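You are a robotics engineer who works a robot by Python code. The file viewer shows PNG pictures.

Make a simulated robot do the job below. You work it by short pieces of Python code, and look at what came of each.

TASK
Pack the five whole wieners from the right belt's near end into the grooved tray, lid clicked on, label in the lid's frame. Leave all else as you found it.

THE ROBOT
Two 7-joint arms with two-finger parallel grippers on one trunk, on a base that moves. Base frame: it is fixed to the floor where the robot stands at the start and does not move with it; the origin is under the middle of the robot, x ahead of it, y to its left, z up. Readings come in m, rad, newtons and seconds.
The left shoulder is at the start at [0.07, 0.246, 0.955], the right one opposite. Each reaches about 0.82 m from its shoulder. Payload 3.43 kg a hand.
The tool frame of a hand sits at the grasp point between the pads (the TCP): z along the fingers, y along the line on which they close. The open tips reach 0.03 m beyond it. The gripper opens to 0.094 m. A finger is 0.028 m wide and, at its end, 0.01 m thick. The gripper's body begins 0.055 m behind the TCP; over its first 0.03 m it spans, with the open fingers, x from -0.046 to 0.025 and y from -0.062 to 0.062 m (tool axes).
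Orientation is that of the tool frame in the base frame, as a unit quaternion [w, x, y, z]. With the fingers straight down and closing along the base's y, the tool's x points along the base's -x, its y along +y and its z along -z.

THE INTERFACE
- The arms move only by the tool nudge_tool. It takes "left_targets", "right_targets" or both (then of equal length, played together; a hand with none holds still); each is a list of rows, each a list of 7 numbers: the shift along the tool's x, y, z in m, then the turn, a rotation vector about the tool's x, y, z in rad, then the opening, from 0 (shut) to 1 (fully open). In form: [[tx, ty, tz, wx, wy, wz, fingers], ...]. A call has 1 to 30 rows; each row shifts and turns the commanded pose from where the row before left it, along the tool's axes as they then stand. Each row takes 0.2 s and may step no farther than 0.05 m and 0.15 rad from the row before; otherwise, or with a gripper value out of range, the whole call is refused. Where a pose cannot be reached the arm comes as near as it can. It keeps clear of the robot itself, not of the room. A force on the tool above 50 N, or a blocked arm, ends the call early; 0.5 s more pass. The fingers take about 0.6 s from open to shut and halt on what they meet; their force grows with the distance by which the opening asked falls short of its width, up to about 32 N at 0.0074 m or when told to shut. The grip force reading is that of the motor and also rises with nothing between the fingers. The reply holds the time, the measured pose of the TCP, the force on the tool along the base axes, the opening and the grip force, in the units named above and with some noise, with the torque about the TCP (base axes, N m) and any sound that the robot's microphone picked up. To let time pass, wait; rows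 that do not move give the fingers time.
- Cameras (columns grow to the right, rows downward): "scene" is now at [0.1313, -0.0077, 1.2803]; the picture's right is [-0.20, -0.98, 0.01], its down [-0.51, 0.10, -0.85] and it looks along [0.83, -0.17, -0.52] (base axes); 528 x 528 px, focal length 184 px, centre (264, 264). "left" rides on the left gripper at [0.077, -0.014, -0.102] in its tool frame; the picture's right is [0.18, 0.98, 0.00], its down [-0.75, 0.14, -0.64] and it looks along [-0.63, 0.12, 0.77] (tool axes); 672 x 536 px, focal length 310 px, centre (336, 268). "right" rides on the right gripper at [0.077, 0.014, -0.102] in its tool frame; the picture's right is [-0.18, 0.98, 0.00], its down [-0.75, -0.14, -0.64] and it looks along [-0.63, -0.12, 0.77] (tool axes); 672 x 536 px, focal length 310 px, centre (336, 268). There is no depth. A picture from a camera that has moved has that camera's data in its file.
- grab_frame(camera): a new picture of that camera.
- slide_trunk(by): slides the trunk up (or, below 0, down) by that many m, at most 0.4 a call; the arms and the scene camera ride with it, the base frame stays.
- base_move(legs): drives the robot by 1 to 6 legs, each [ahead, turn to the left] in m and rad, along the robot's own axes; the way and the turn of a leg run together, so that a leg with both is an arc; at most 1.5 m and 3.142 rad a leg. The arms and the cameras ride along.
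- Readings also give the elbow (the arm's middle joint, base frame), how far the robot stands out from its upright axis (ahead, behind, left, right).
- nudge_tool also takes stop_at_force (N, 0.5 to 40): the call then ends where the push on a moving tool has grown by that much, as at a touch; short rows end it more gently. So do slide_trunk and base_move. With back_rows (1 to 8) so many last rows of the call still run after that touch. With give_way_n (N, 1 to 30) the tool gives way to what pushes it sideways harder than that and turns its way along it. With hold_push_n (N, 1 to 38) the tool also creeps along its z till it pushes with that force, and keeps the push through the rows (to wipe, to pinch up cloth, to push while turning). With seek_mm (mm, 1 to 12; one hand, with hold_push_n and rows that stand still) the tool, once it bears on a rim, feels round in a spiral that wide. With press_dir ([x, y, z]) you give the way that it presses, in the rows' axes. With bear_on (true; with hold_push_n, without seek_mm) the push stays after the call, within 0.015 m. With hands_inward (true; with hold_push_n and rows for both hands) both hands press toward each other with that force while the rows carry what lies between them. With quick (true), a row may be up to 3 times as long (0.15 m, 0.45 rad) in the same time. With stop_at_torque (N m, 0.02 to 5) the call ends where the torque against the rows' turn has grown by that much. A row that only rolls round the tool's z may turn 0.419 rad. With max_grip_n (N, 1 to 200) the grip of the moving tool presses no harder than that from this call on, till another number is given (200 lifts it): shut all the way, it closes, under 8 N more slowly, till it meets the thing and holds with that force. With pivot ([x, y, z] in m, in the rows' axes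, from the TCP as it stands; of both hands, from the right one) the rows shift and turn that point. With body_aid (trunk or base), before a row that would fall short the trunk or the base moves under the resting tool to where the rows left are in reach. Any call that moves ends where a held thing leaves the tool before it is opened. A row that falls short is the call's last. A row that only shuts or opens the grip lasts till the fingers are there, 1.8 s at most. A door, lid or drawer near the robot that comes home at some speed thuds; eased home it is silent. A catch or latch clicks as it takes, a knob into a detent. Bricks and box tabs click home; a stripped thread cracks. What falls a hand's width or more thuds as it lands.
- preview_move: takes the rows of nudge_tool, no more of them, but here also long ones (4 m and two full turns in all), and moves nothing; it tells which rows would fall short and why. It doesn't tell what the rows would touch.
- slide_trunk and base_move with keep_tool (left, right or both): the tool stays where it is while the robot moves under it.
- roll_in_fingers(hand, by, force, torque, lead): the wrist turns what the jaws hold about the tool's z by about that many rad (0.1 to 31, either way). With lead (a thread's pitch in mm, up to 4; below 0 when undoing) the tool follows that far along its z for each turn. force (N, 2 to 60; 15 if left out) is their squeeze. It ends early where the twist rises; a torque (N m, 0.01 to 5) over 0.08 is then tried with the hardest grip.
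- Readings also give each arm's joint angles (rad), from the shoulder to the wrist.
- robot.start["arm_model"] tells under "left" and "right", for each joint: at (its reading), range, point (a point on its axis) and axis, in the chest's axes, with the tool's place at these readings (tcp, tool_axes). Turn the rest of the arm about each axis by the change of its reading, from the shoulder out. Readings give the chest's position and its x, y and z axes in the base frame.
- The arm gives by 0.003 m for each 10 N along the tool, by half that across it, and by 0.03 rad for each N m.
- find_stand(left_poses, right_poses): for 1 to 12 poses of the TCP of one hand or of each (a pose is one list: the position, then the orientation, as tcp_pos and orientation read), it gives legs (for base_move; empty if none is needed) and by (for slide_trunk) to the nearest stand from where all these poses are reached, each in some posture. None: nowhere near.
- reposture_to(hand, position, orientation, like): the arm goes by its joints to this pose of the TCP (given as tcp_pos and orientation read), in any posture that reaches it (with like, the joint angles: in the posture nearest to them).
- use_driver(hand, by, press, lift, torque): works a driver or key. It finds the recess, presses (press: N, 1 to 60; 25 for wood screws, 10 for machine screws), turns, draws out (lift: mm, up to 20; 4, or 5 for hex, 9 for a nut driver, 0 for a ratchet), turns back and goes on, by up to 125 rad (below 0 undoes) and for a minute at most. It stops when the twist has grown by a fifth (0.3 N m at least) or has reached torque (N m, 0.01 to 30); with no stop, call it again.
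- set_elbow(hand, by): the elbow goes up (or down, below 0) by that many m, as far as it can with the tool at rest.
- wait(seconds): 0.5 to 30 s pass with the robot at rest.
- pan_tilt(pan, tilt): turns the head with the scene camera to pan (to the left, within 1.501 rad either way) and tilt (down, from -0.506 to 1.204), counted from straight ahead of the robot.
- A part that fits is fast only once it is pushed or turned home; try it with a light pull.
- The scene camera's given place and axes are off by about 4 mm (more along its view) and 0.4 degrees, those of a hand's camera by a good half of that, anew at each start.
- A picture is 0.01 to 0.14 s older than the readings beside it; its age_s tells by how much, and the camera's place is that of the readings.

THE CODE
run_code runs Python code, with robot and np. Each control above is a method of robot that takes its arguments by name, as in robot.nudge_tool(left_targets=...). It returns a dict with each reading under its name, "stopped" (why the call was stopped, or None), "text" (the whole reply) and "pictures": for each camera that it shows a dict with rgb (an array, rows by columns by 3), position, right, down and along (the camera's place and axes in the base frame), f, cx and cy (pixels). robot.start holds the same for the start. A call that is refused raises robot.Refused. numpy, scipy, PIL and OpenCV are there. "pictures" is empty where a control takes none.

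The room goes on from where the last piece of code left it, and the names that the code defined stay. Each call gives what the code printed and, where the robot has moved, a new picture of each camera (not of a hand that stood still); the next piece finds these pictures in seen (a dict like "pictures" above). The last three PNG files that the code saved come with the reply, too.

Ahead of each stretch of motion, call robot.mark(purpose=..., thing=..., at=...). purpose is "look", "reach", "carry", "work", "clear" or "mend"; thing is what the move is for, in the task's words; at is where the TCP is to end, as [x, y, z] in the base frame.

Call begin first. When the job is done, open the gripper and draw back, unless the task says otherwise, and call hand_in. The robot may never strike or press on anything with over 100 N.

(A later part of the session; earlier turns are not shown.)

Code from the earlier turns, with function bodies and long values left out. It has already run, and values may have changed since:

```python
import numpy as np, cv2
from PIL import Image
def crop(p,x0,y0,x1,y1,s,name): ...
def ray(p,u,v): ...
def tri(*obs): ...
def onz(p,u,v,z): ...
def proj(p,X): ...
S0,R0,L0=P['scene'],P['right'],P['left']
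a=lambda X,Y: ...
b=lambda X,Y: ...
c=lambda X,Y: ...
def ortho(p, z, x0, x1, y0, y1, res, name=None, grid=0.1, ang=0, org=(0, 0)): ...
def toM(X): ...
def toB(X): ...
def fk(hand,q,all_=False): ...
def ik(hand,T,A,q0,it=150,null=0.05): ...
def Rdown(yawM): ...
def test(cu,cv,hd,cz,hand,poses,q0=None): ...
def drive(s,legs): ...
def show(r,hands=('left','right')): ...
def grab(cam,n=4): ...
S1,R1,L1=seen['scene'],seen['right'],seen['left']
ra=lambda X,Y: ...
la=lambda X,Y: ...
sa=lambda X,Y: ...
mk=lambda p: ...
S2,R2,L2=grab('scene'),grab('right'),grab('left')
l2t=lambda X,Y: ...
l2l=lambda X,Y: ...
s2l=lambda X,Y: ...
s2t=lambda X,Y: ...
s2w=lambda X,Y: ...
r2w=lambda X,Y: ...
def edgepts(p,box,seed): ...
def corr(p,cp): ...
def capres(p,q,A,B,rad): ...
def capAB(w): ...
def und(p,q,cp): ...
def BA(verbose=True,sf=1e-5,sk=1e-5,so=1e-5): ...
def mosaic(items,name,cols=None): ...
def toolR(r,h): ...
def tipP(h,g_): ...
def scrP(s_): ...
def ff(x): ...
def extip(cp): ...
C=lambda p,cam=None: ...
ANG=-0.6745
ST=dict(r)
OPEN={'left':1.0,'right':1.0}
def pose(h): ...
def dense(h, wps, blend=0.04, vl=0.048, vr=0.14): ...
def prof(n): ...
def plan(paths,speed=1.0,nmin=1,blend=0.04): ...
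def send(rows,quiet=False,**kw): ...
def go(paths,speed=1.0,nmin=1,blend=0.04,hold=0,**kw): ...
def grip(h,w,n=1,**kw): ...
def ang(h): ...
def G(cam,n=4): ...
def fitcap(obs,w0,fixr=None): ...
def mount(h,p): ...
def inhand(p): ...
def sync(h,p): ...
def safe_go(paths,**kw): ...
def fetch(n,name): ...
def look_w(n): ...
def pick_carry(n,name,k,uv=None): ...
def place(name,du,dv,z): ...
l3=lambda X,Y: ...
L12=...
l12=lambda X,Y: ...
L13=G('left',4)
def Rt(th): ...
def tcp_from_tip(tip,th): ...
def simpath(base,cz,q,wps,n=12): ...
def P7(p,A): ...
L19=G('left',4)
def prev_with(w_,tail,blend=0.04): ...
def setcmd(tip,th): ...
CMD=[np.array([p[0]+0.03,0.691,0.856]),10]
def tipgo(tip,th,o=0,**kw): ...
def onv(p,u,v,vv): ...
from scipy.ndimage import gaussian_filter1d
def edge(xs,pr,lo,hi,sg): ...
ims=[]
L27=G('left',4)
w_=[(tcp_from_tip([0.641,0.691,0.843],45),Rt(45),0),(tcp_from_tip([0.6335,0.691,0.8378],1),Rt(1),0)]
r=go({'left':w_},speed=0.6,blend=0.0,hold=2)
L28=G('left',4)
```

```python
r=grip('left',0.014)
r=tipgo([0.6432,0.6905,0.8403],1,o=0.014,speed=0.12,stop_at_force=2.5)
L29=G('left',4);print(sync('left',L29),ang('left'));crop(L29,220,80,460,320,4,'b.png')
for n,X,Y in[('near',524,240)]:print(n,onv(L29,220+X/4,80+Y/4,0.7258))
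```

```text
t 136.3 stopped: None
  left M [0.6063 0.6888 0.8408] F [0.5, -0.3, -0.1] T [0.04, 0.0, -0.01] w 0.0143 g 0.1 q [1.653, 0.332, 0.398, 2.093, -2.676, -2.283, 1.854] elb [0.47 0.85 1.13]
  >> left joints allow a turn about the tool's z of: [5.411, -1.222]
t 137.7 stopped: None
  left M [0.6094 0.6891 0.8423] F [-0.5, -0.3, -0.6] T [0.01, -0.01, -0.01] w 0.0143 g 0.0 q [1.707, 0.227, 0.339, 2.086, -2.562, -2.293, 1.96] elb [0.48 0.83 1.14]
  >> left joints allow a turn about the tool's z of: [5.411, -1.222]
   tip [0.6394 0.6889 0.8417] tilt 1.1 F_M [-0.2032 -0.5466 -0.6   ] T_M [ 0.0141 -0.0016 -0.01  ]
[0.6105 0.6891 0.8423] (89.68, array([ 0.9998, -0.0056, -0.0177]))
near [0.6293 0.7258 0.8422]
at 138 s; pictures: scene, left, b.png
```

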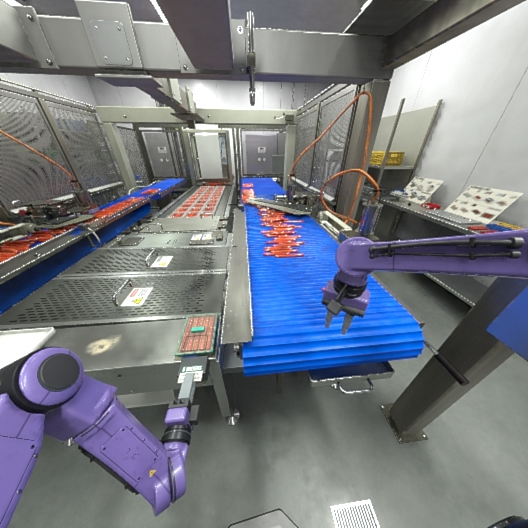

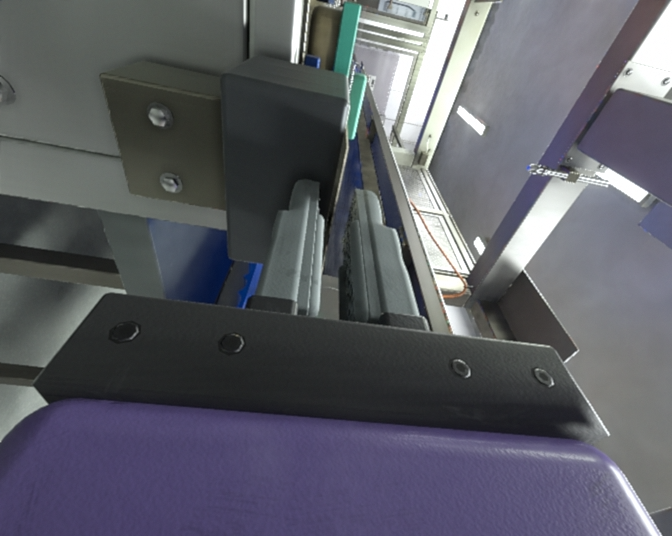

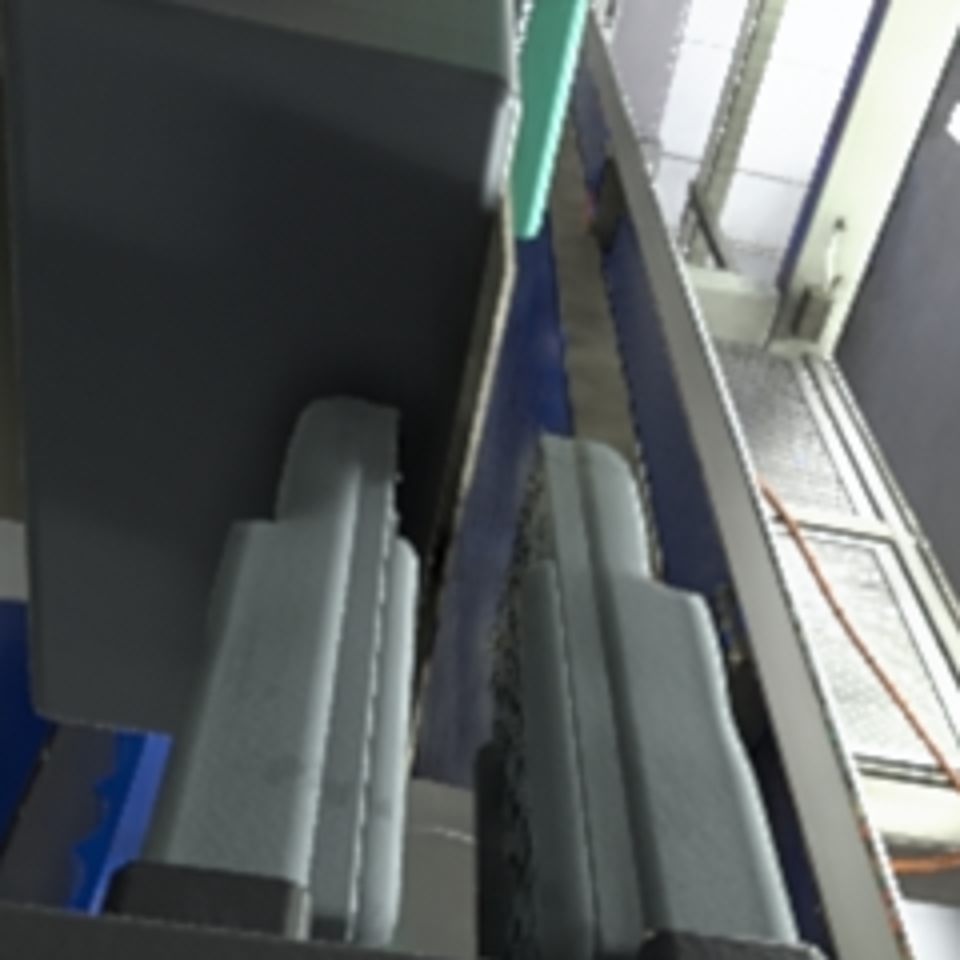

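```python
CMD[:]=[np.array([0.640,0.689,0.8418]),1]
r=tipgo([0.6445,0.6903,0.8403],1,o=0.014,speed=0.08,stop_at_force=2)
r=grip('left',0,max_grip_n=200)
print(toM(r['left_wrist_force']))
r=send({'left_targets':[[0,0.0012,-0.0008,0,0,0,0]]*5+[[0,0,0,0,0,0,0]]*2},stop_at_force=10)
print(toM(r['left_wrist_force']))
L30=G('left',4);print(sync('left',L30),ang('left'));crop(L30,220,80,460,320,4,'b.png')
```

```text
t 139.1 stopped: stopped in row 3 (left hand): the force on the tool changed by as much as was asked; the commanded pose now lies on the row's line, as far along as the tool got
  left M [0.6147 0.6918 0.8396] F [0.6, 0.2, -1.0] T [0.01, -0.01, -0.02] w 0.0143 g 0.0 q [1.71, 0.208, 0.325, 2.07, -2.553, -2.279, 1.976] elb [0.48 0.82 1.15]
  >> left joints allow a turn about the tool's z of: [5.411, -1.222]
  >> stopped in row 3 (left hand): the force on the tool changed by as much as was asked; the commanded pose now lies on the row's line, as far along as the tool got
   tip [0.6447 0.6916 0.839 ] tilt 1.2 F_M [ 0.3437  0.5309 -1.    ] T_M [ 0.0141 -0.0016 -0.02  ]
t 139.7 stopped: None
  left M [0.6152 0.6921 0.8401] F [-0.4, 0.5, 2.4] T [-0.1, -0.14, -0.11] w 0.0005 g 31.1 q [1.712, 0.209, 0.325, 2.073, -2.553, -2.285, 1.977] elb [0.48 0.82 1.15]
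  >> left joints allow a turn about the tool's z of: [5.411, -1.222]
[-0.6247  0.1407  2.4   ]
t 141.3 stopped: stopped in row 5 (left hand): the force on the tool changed by as much as was asked; the commanded pose now lies on the row's line, as far along as the tool got
  left M [0.6153 0.692  0.8402] F [0.6, -2.5, -1.8] T [-0.04, -0.05, 0.06] w 0.0005 g 31.8 q [1.716, 0.209, 0.325, 2.077, -2.552, -2.283, 1.976] elb [0.48 0.82 1.15]
  >> left joints allow a turn about the tool's z of: [5.411, -1.222]
  >> stopped in row 5 (left hand): the force on the tool changed by as much as was asked; the commanded pose now lies on the row's line, as far along as the tool got
[ 2.0299 -1.5778 -1.8   ]
[0.6138 0.6905 0.8404] (89.76, array([ 0.9998, -0.0041, -0.0179]))
at 141 s; pictures: scene, left, b.png
```

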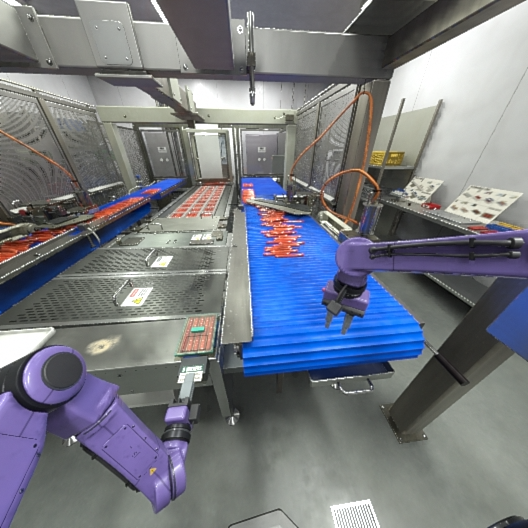

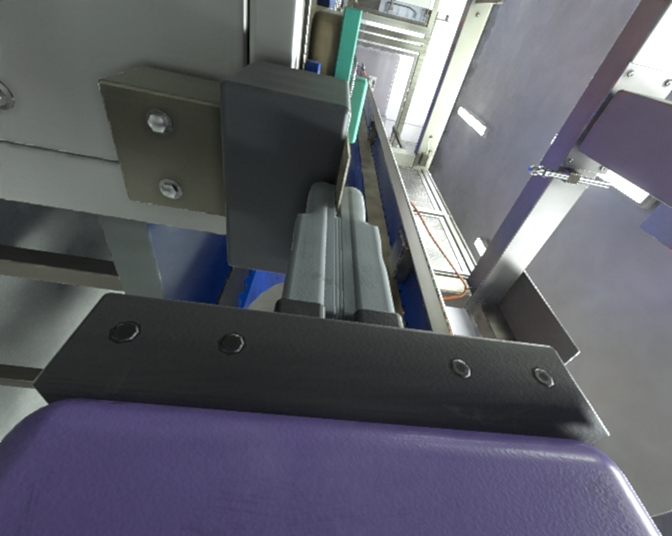

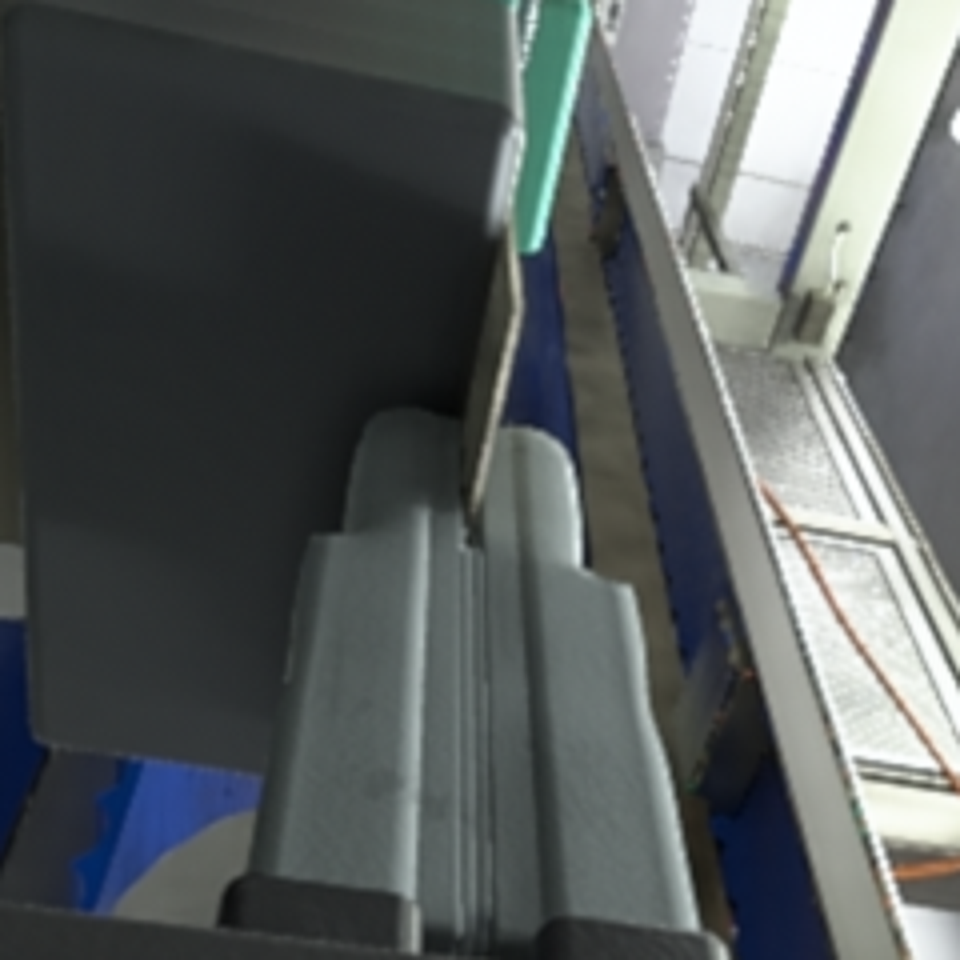

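```python
def ortho_u(p,u0,v0,v1,z0,z1,res):
    vs=np.arange(v1,v0,-res);zs=np.arange(z1,z0,-res);Z,Vv=np.meshgrid(zs,vs,indexing='ij')
    X=toB(np.stack([np.full_like(Z,u0),Vv,Z],-1));c_=C(p);D=X-c_['position'];zz=D@c_['along']
    u=c_['cx']+c_['f']*(D@c_['right'])/zz-0.5;v=c_['cy']+c_['f']*(D@c_['down'])/zz-0.5;u[zz<0]=-10
    return cv2.remap(np.ascontiguousarray(p['rgb']),u.astype(np.float32),v.astype(np.float32),cv2.INTER_CUBIC)
Image.fromarray(np.vstack([ortho_u(p_,0.695,0.55,1.25,0.66,0.86,0.0006) for p_ in(S0,S2,L1)])).save('a.png')
S5=G('scene',8);crop(S5,0,230,300,480,4,'b.png')
crop(L12,0,80,672,340,2,'c.png')
```

```text
at 141 s; pictures: a.png, b.png, c.png
```

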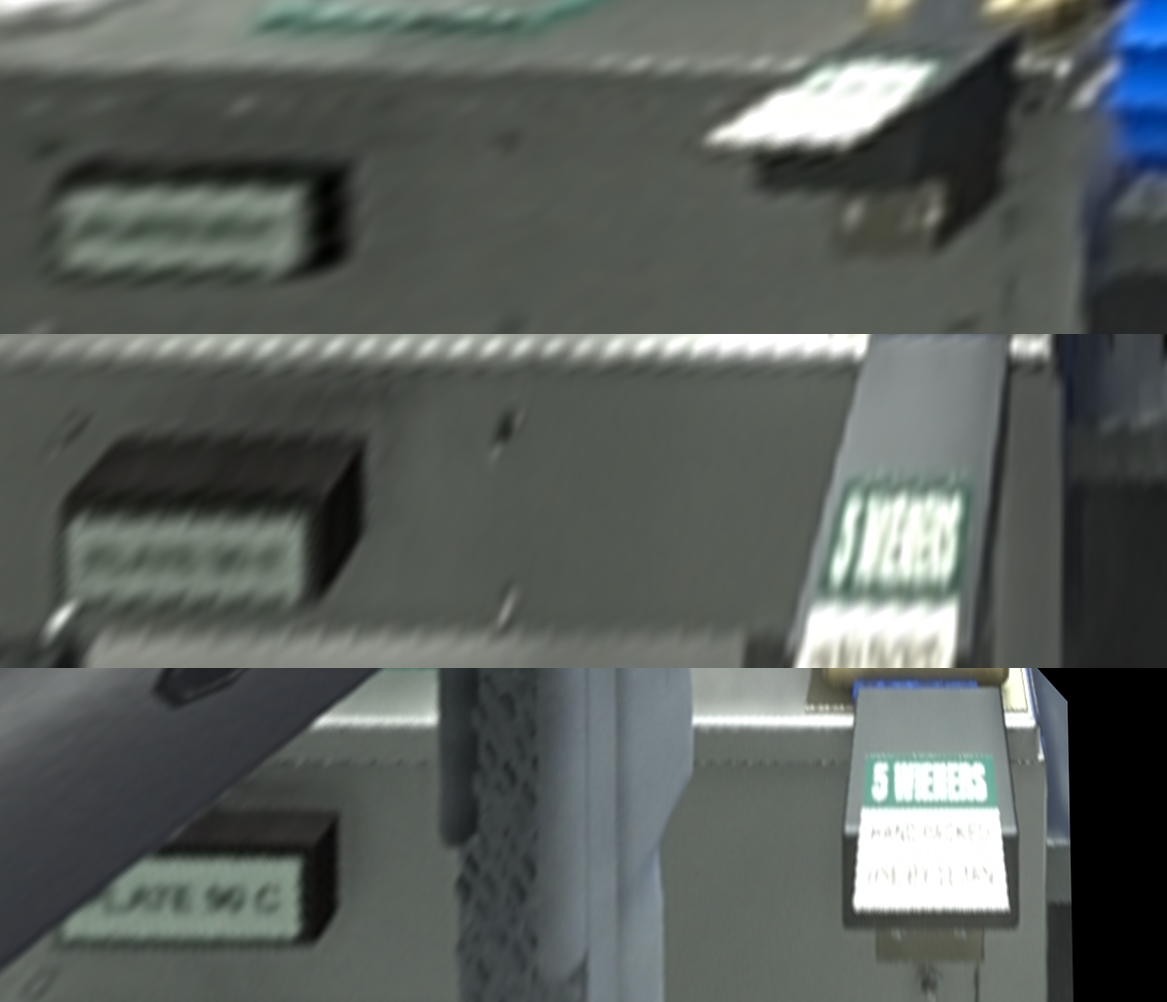

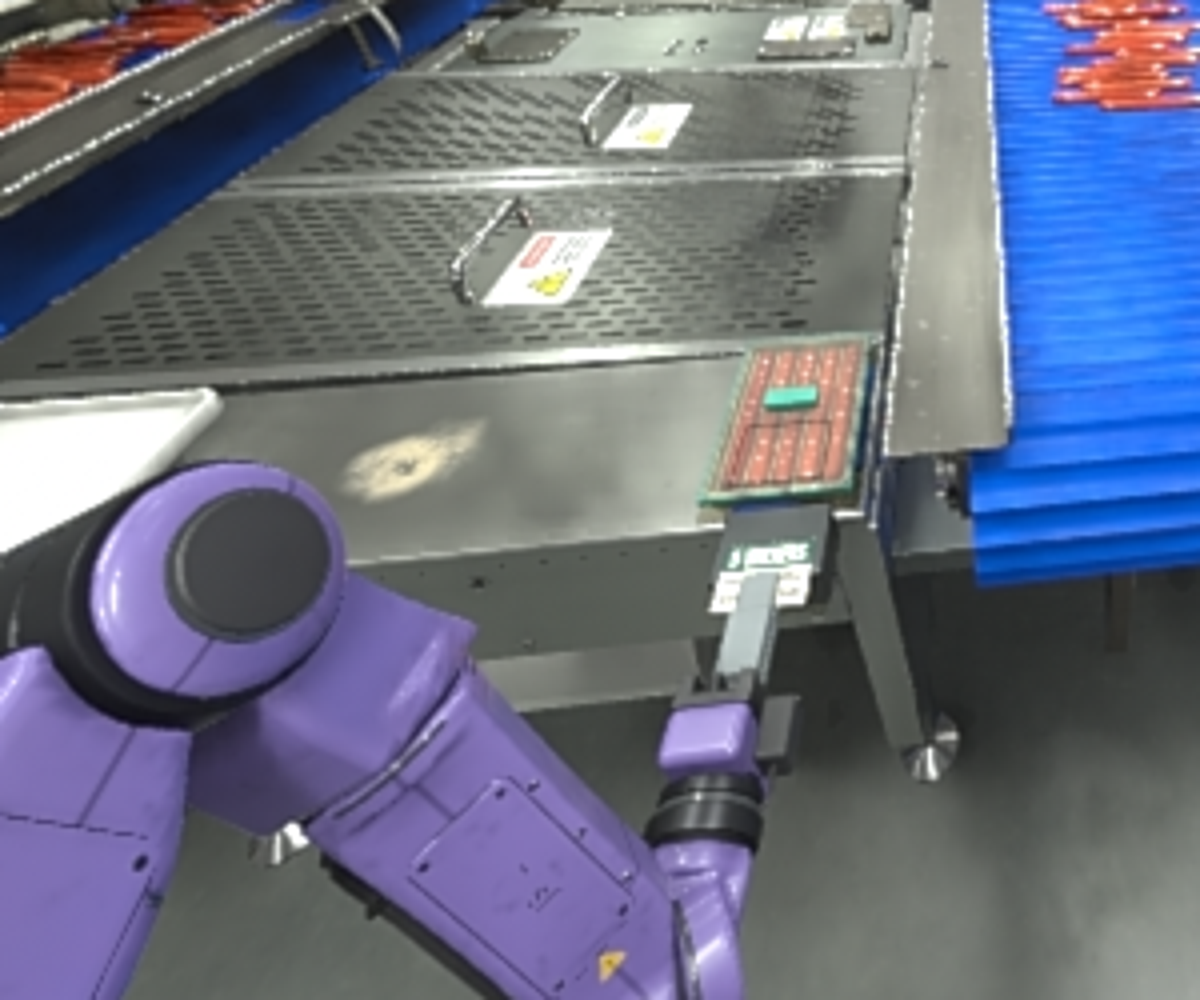

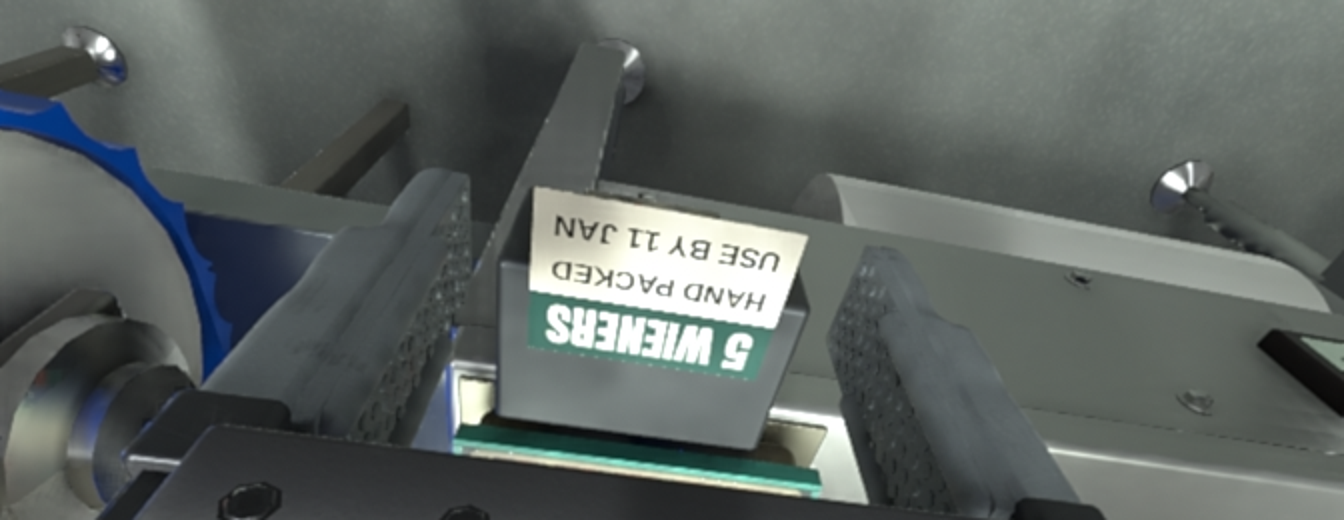

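```python
robot.mark(purpose='work',thing='label',at=toB([0.595,0.691,0.845]).tolist())
for i in range(3):
    r=send({'left_targets':[[0,0.0004,-0.0022,0,0,0,0]]*2+[[0,0,0,0,0,0,0]]*2},quiet=True)
    F=toM(r['left_wrist_force']);print(i,r['stopped'],toM(r['left_tcp_pos']),F,r['left_gripper_width'])
    if r['stopped'] or np.linalg.norm(F)<4 or np.linalg.norm(F)>33:break
L31=G('left',4);print(sync('left',L31),ang('left'));crop(L31,220,80,460,320,4,'b.png')
S6=G('scene');crop(S6,150,305,240,420,8,'a.png')
```

```text
>> left joints allow a turn about the tool's z of: [5.411, -1.222]
0 None [0.6152 0.6921 0.8402] [ 9.3701 -1.4703 -6.6   ] 0.0005
  >> left joints allow a turn about the tool's z of: [5.411, -1.222]
1 None [0.6151 0.692  0.8402] [19.6307 -1.3322 -8.4   ] 0.0005
  >> left joints allow a turn about the tool's z of: [5.585, -1.222]
2 None [0.6151 0.692  0.8403] [ 29.0636  -1.6    -10.1   ] 0.0005
[0.6141 0.6918 0.8415] (89.82, array([ 0.9998, -0.0031, -0.0209]))
at 144 s; pictures: scene, right, b.png, a.png
```

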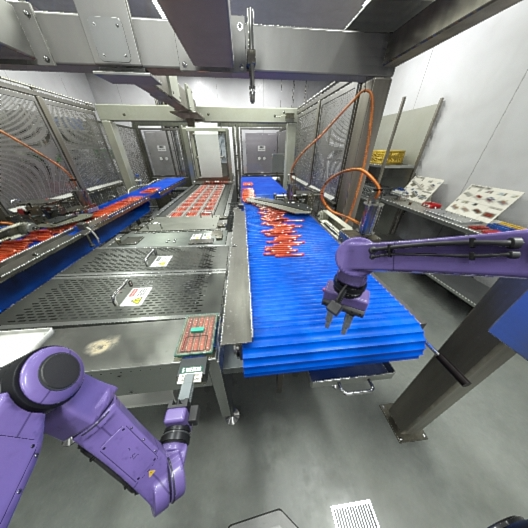

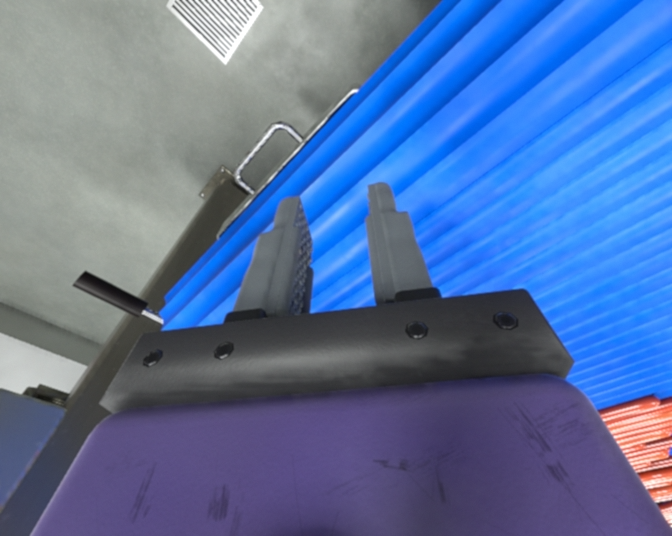

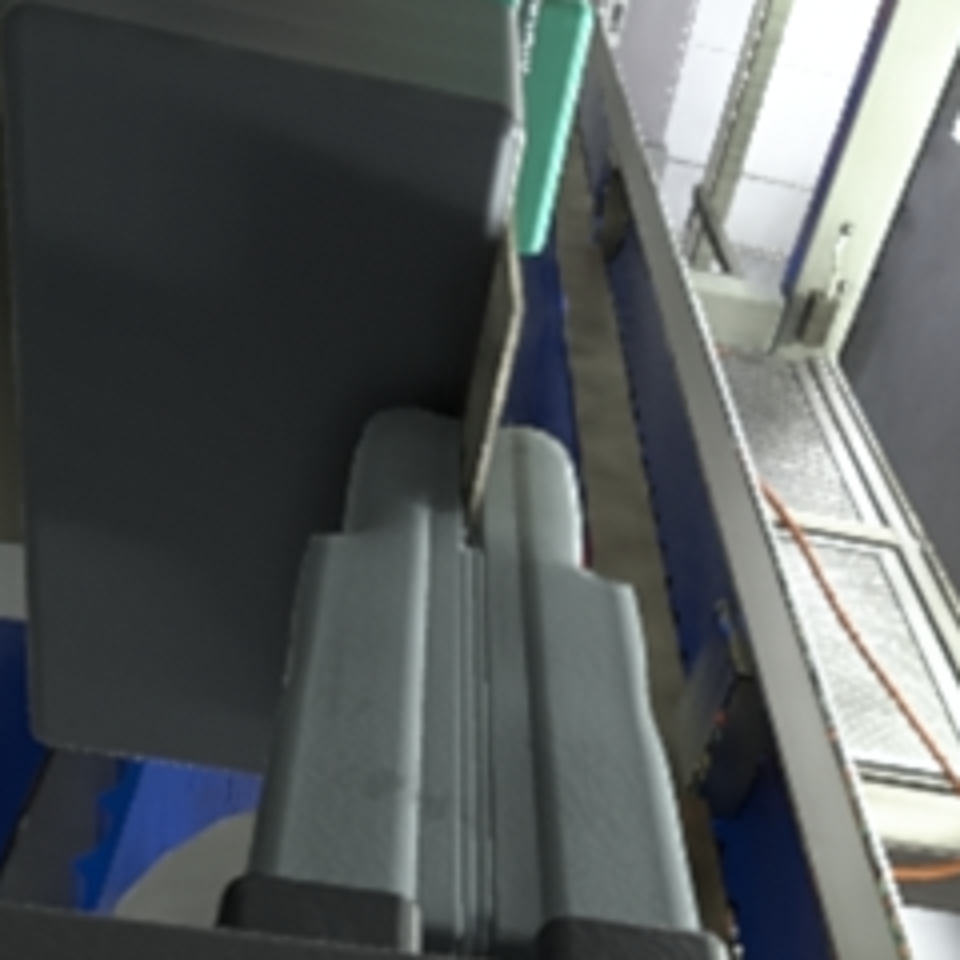

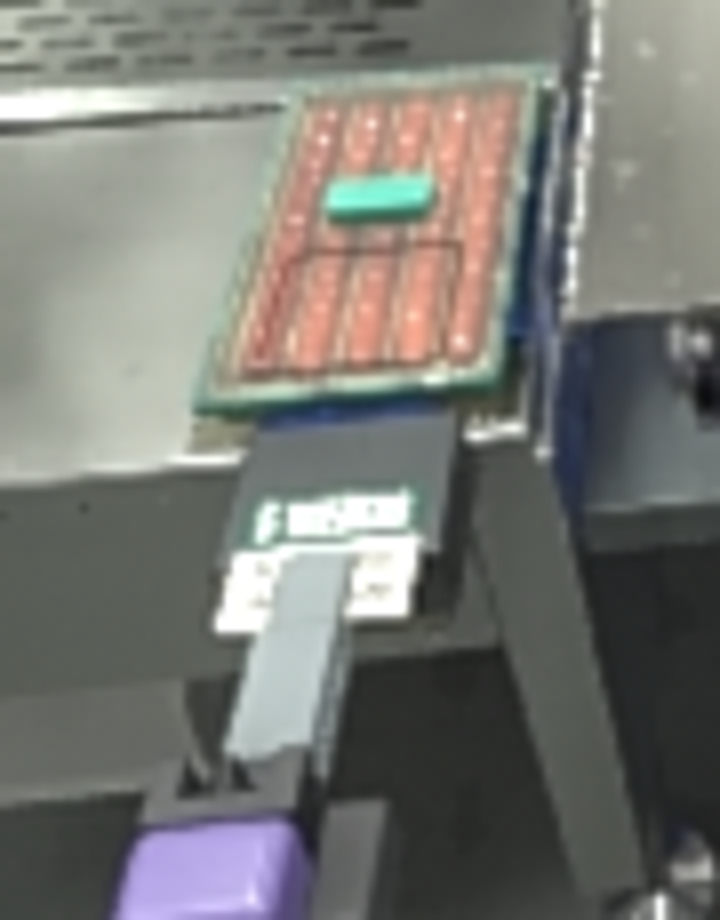

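```python
for i,(dy,dz) in enumerate([(0.004,0.0),(0.004,0.001),(0.004,0.003),(0.003,0.004),(0.002,0.002)]):
    r=send({'left_targets':[[0,dy/2,dz/2,0,0,0,0]]*2+[[0,0,0,0,0,0,0]]*1},quiet=True)
    F=toM(r['left_wrist_force']);print(i,r['stopped'],toM(r['left_tcp_pos']),F,np.linalg.norm(F),toM(r['left_torque']),r['left_gripper_width'])
    if r['stopped'] or np.linalg.norm(F)<4 or np.linalg.norm(F)>45:break
L32=G('left',4);print(sync('left',L32),ang('left'));crop(L32,220,80,460,320,4,'b.png')
```

```text
>> left joints allow a turn about the tool's z of: [5.585, -1.222]
0 None [0.6151 0.6916 0.8409] [ 27.6729  -4.5045 -23.4   ] 36.519036131858684 [ 0.0235  0.467  -0.16  ] 0.0006
  >> left joints allow a turn about the tool's z of: [5.411, -1.222]
1 None [0.615  0.6915 0.8414] [ 28.1877  -6.9097 -34.6   ] 45.160270149767705 [ 0.072   0.7106 -0.12  ] 0.0005
[0.6142 0.6907 0.8425] (89.76, array([ 0.9986, -0.0042, -0.0523]))
at 146 s; pictures: scene, b.png
```

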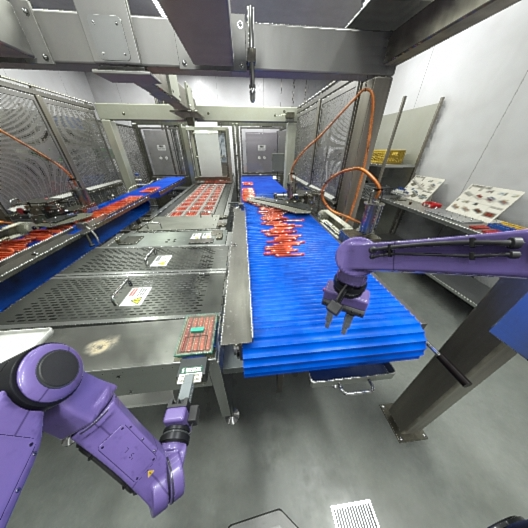

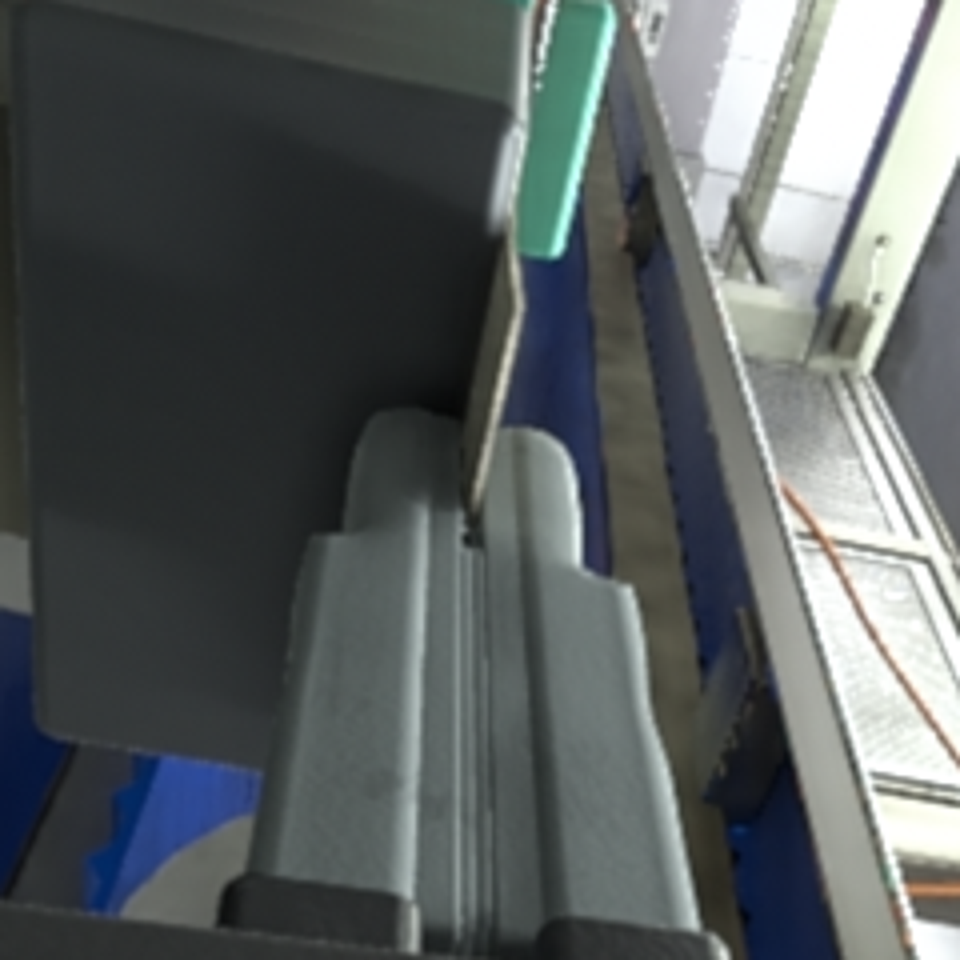

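```python
robot.mark(purpose='mend',thing='label',at=toB(tcp_from_tip([0.6335,0.691,0.84],1)).tolist())
r=send({'left_targets':[[0,-0.011/3,0.0125/3,0,0,0,0]]*3});print(toM(r['left_wrist_force']))
r=grip('left',0.014)
t_=sync('left',G('left',2));print(t_,toM(r['left_tcp_pos']))
t_=(t_+toM(r['left_tcp_pos']))/2
CMD[:]=[t_+[0.03,0,-0.0005],1]
r=tipgo([0.634,0.691,0.8402],1,o=0.014,speed=0.15)
r=grip('left',0);print(toM(r['left_wrist_force']))
L33=G('left',4);print(sync('left',L33),ang('left'));crop(L33,220,80,460,320,4,'b.png')
```

```text
t 146.6 stopped: None
  left M [0.6149 0.6915 0.8404] F [1.0, -1.5, 1.0] T [-0.1, -0.1, 0.01] w 0.0006 g 32.0 q [1.712, 0.209, 0.326, 2.073, -2.553, -2.281, 1.974] elb [0.48 0.82 1.15]
  >> left joints allow a turn about the tool's z of: [5.411, -1.222]
[ 1.7178 -0.547   1.    ]
t 147.4 stopped: None
  left M [0.6139 0.6916 0.8406] F [0.1, -0.3, -1.2] T [0.0, -0.02, 0.03] w 0.0142 g 0.1 q [1.71, 0.211, 0.326, 2.075, -2.553, -2.285, 1.974] elb [0.48 0.82 1.15]
  >> left joints allow a turn about the tool's z of: [5.411, -1.222]
[0.6128 0.6891 0.841 ] [0.6139 0.6916 0.8406]
t 148.4 stopped: None
  left M [0.6058 0.6931 0.8398] F [0.6, -0.1, -0.6] T [-0.02, -0.03, 0.0] w 0.0142 g 0.0 q [1.698, 0.229, 0.333, 2.096, -2.55, -2.323, 1.979] elb [0.48 0.83 1.15]
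  >> left joints allow a turn about the tool's z of: [5.411, -1.222]
   tip [0.6358 0.693  0.8392] tilt 1.1 F_M [ 0.5311  0.2966 -0.6   ] T_M [ 0.0031 -0.0359  0.    ]
t 149.0 stopped: None
  left M [0.6053 0.6933 0.8401] F [1.7, 0.0, 2.5] T [-0.04, -0.07, -0.18] w 0.0002 g 30.3 q [1.696, 0.232, 0.333, 2.098, -2.55, -2.328, 1.981] elb [0.48 0.83 1.14]
  >> left joints allow a turn about the tool's z of: [5.411, -1.222]
[1.3277 1.0617 2.5   ]
[0.6048 0.6906 0.8408] (89.68, array([ 0.9998, -0.0055, -0.0169]))
at 149 s; pictures: scene, right, left, b.png
```

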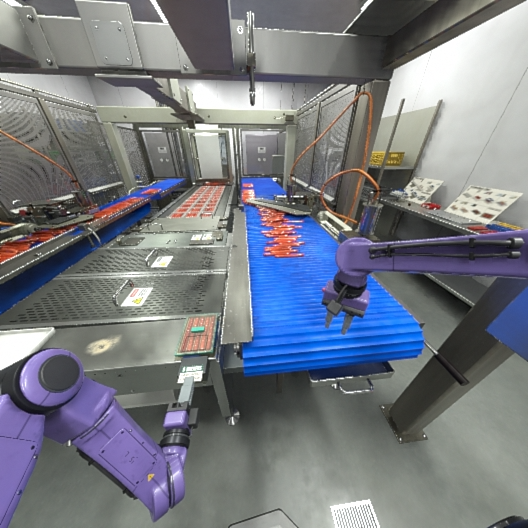

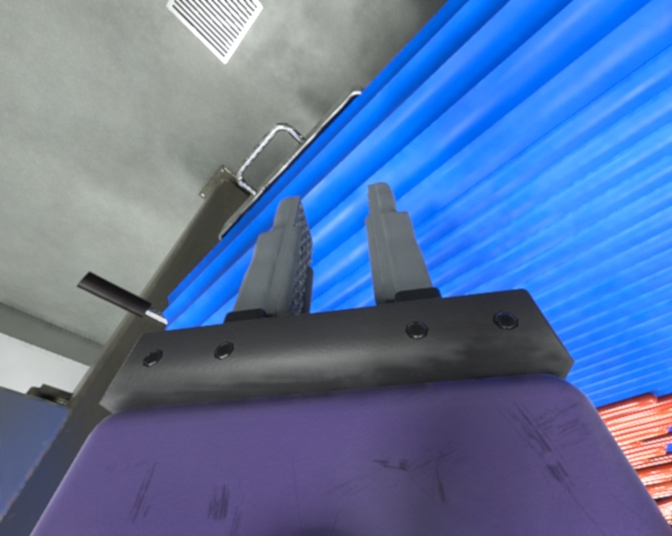

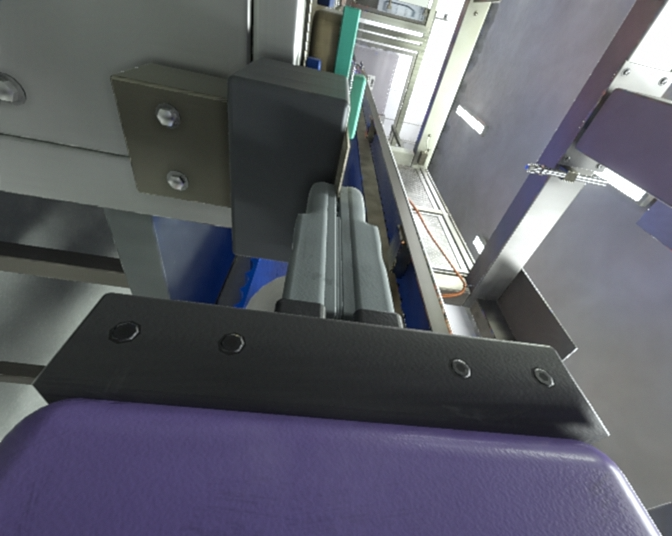

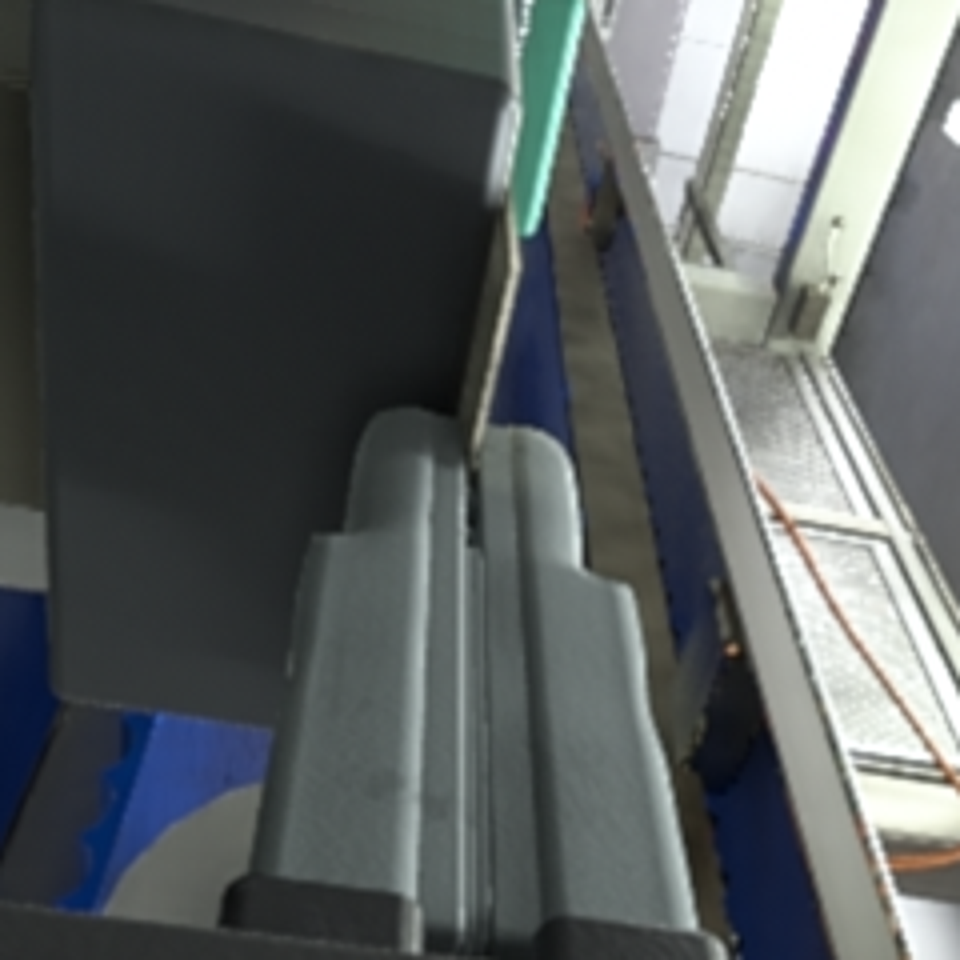

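```python
H=np.array([0.6395,0.691,0.8402])
def tipat(th,d=0.0048):
    t=np.radians(th);return H-d*np.array([np.cos(t),0,-np.sin(t)])
CMD[:]=[np.array([0.6345,0.691,0.8395]),1];setcmd(*CMD)
w_=[(tcp_from_tip(tipat(th,0.006),th),Rt(th),0) for th in(35,70,105)]
n,pv=prev_with(w_,[])[1:];print(n,pv)
if 'every row' in pv:
    r=go({'left':w_},speed=0.65,blend=0.0,hold=1);CMD[:]=[tipat(105,0.006),105]
    F=toM(r['left_wrist_force']);print(F,toM(r['left_torque']),ang('left'))
    if not r['stopped'] and np.linalg.norm(F)<25:
      for i in range(4):
        r=send({'left_targets':[[0,0,-0.002,0,0,0,0]]*2+[[0,0,0,0,0,0,0]]*1},quiet=True)
        F=toM(r['left_wrist_force']);print(i,r['stopped'],toM(r['left_tcp_pos']),F,np.linalg.norm(F),toM(r['left_torque']),r['left_gripper_width'])
        if r['stopped'] or np.linalg.norm(F)<4 or np.linalg.norm(F)>34:break
    L34=G('left',4);print(sync('left',L34),ang('left'));crop(L34,240,40,520,280,4,'b.png')
```

```text
15 left hand would fall short: row 11, 12, 13, 14 (row 11: the arm would meet the robot's body; short by 0.002 m and 0.052 rad; another posture of the arm reaches the last pose; with body_aid the robot looks for a place from which the rows are in reach)
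at 149 s; pictures: scene
```

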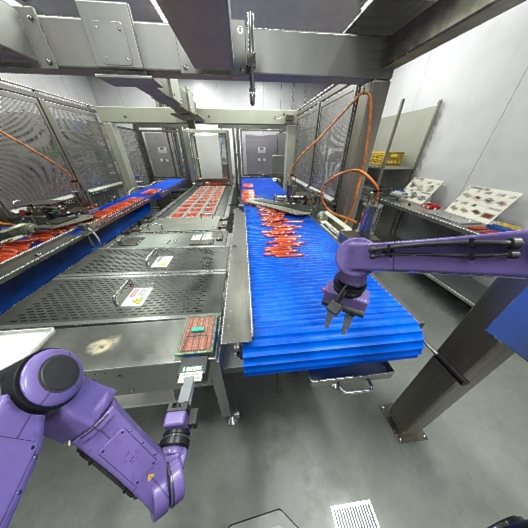

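```python
setcmd(*CMD)
r=go({'left':w_[:2]},speed=0.55,blend=0.0);CMD[:]=[tipat(70,0.006),70]
print(toM(r['left_wrist_force']),toM(r['left_torque']),ang('left'))
setcmd(*CMD);n,pv=prev_with(w_[2:],[])[1:];print(n,pv)
if 'every row' in pv and not r['stopped']:
    r=tipgo(tipat(105,0.006),105,speed=0.55,hold=1)
    F=toM(r['left_wrist_force'])
    if not r['stopped'] and np.linalg.norm(F)<25:
      for i in range(4):
        r=send({'left_targets':[[0,0,-0.002,0,0,0,0]]*2+[[0,0,0,0,0,0,0]]*1},quiet=True)
        F=toM(r['left_wrist_force']);print(i,r['stopped'],toM(r['left_tcp_pos']),F,np.linalg.norm(F),toM(r['left_torque']),r['left_gripper_width'])
        if r['stopped'] or np.linalg.norm(F)<4 or np.linalg.norm(F)>34:break
L34=G('left',4);print(sync('left',L34),ang('left'));crop(L34,240,40,520,280,4,'b.png')
```

```text
t 153.1 stopped: None
  left M [0.6278 0.6915 0.8739] F [-2.5, -1.7, -5.2] T [-0.06, 0.17, 0.01] w 0.0002 g 30.5 q [2.515, -0.264, 0.136, 2.058, -2.466, 0.127, 1.04] elb [0.4  0.68 1.34]
  >> left joints allow a turn about the tool's z of: [4.363, -0.175]
[-0.8909 -2.889  -5.2   ] [-0.153   0.0953  0.01  ] (89.7, array([ 0.3342, -0.0061, -0.9425]))
7 left hand would fall short: row 3, 4, 5, 6 (row 3: the arm would meet the robot's body; short by 0.003 m and 0.087 rad; another posture of the arm reaches the last pose; with body_aid the robot looks for a place from which the rows are in reach)
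[0.627  0.691  0.8742] (89.83, array([ 0.3337, -0.0072, -0.9426]))
at 153 s; pictures: scene, left, b.png
```

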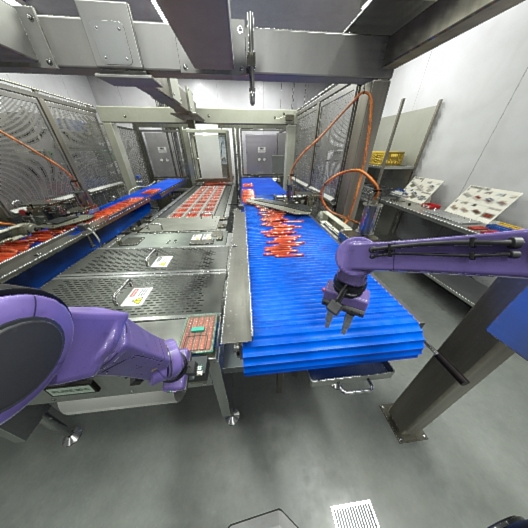

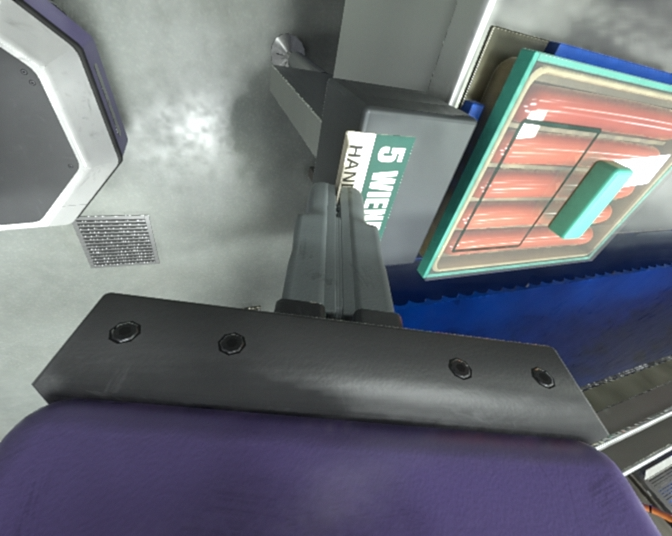

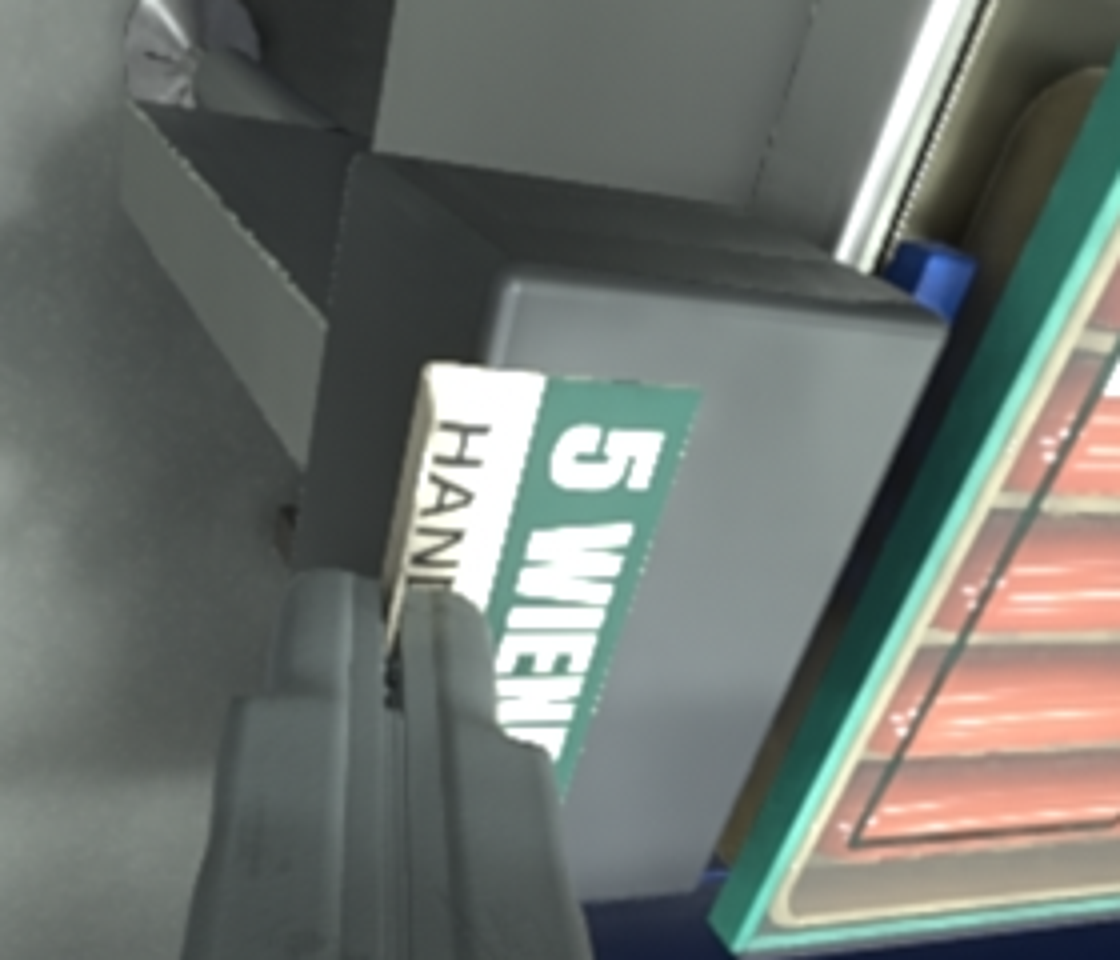

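```python
def stepM(d,n=2,hold=1,rot=(0,0,0)):
    A=toolR(ST,'left');s_=A.T@toB(d)/n;w__=A.T@toB(rot)/n
    r=send({'left_targets':[[*s_.tolist(),*w__.tolist(),OPEN['left']]]*n+[[0,0,0,0,0,0,OPEN['left']]]*hold},quiet=True)
    F=toM(r['left_wrist_force']);print(r['stopped'],toM(r['left_tcp_pos']),'F',F.round(1),round(np.linalg.norm(F),1),'T',toM(r['left_torque']).round(2),r['left_gripper_width']);return r,F
acc=np.zeros(3)
for d in([0.003,0,0.001],[0.002,0,0.003],[0.001,0,0.004],[0.001,0,0.004],[0,0,0.003]):
    r,F=stepM(d);acc+=d
    if r['stopped'] or np.linalg.norm(F)<3 or np.linalg.norm(F)>36:break
print(acc)
L35=G('left',4);crop(L35,240,40,520,280,4,'b.png')
```

```text
>> left joints allow a turn about the tool's z of: [4.363, 0.0]
None [0.628  0.6915 0.874 ] F [-6.2 -1.  -4. ] 7.5 T [-0.15  0.22 -0.02] 0.0002
  >> left joints allow a turn about the tool's z of: [4.363, 0.0]
None [0.6283 0.6915 0.8742] F [-9.1 -1.1 -9.7] 13.3 T [-0.06  0.38 -0.01] 0.0002
  >> left joints allow a turn about the tool's z of: [4.363, 0.0]
None [0.6282 0.6917 0.8736] F [-10.4  -2.9 -18.8] 21.7 T [-0.07  0.54  0.05] 0.0002
  >> left joints allow a turn about the tool's z of: [4.363, 0.0]
None [0.6285 0.6917 0.8738] F [-12.1  -1.9 -27.6] 30.2 T [-0.05  0.67 -0.02] 0.0002
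  >> left joints allow a turn about the tool's z of: [4.363, 0.0]
None [0.6286 0.6916 0.874 ] F [-10.9  -3.3 -34.1] 36.0 T [-0.03  0.74 -0.02] 0.0002
[0.007 0.    0.015]
at 157 s; pictures: scene, b.png
```

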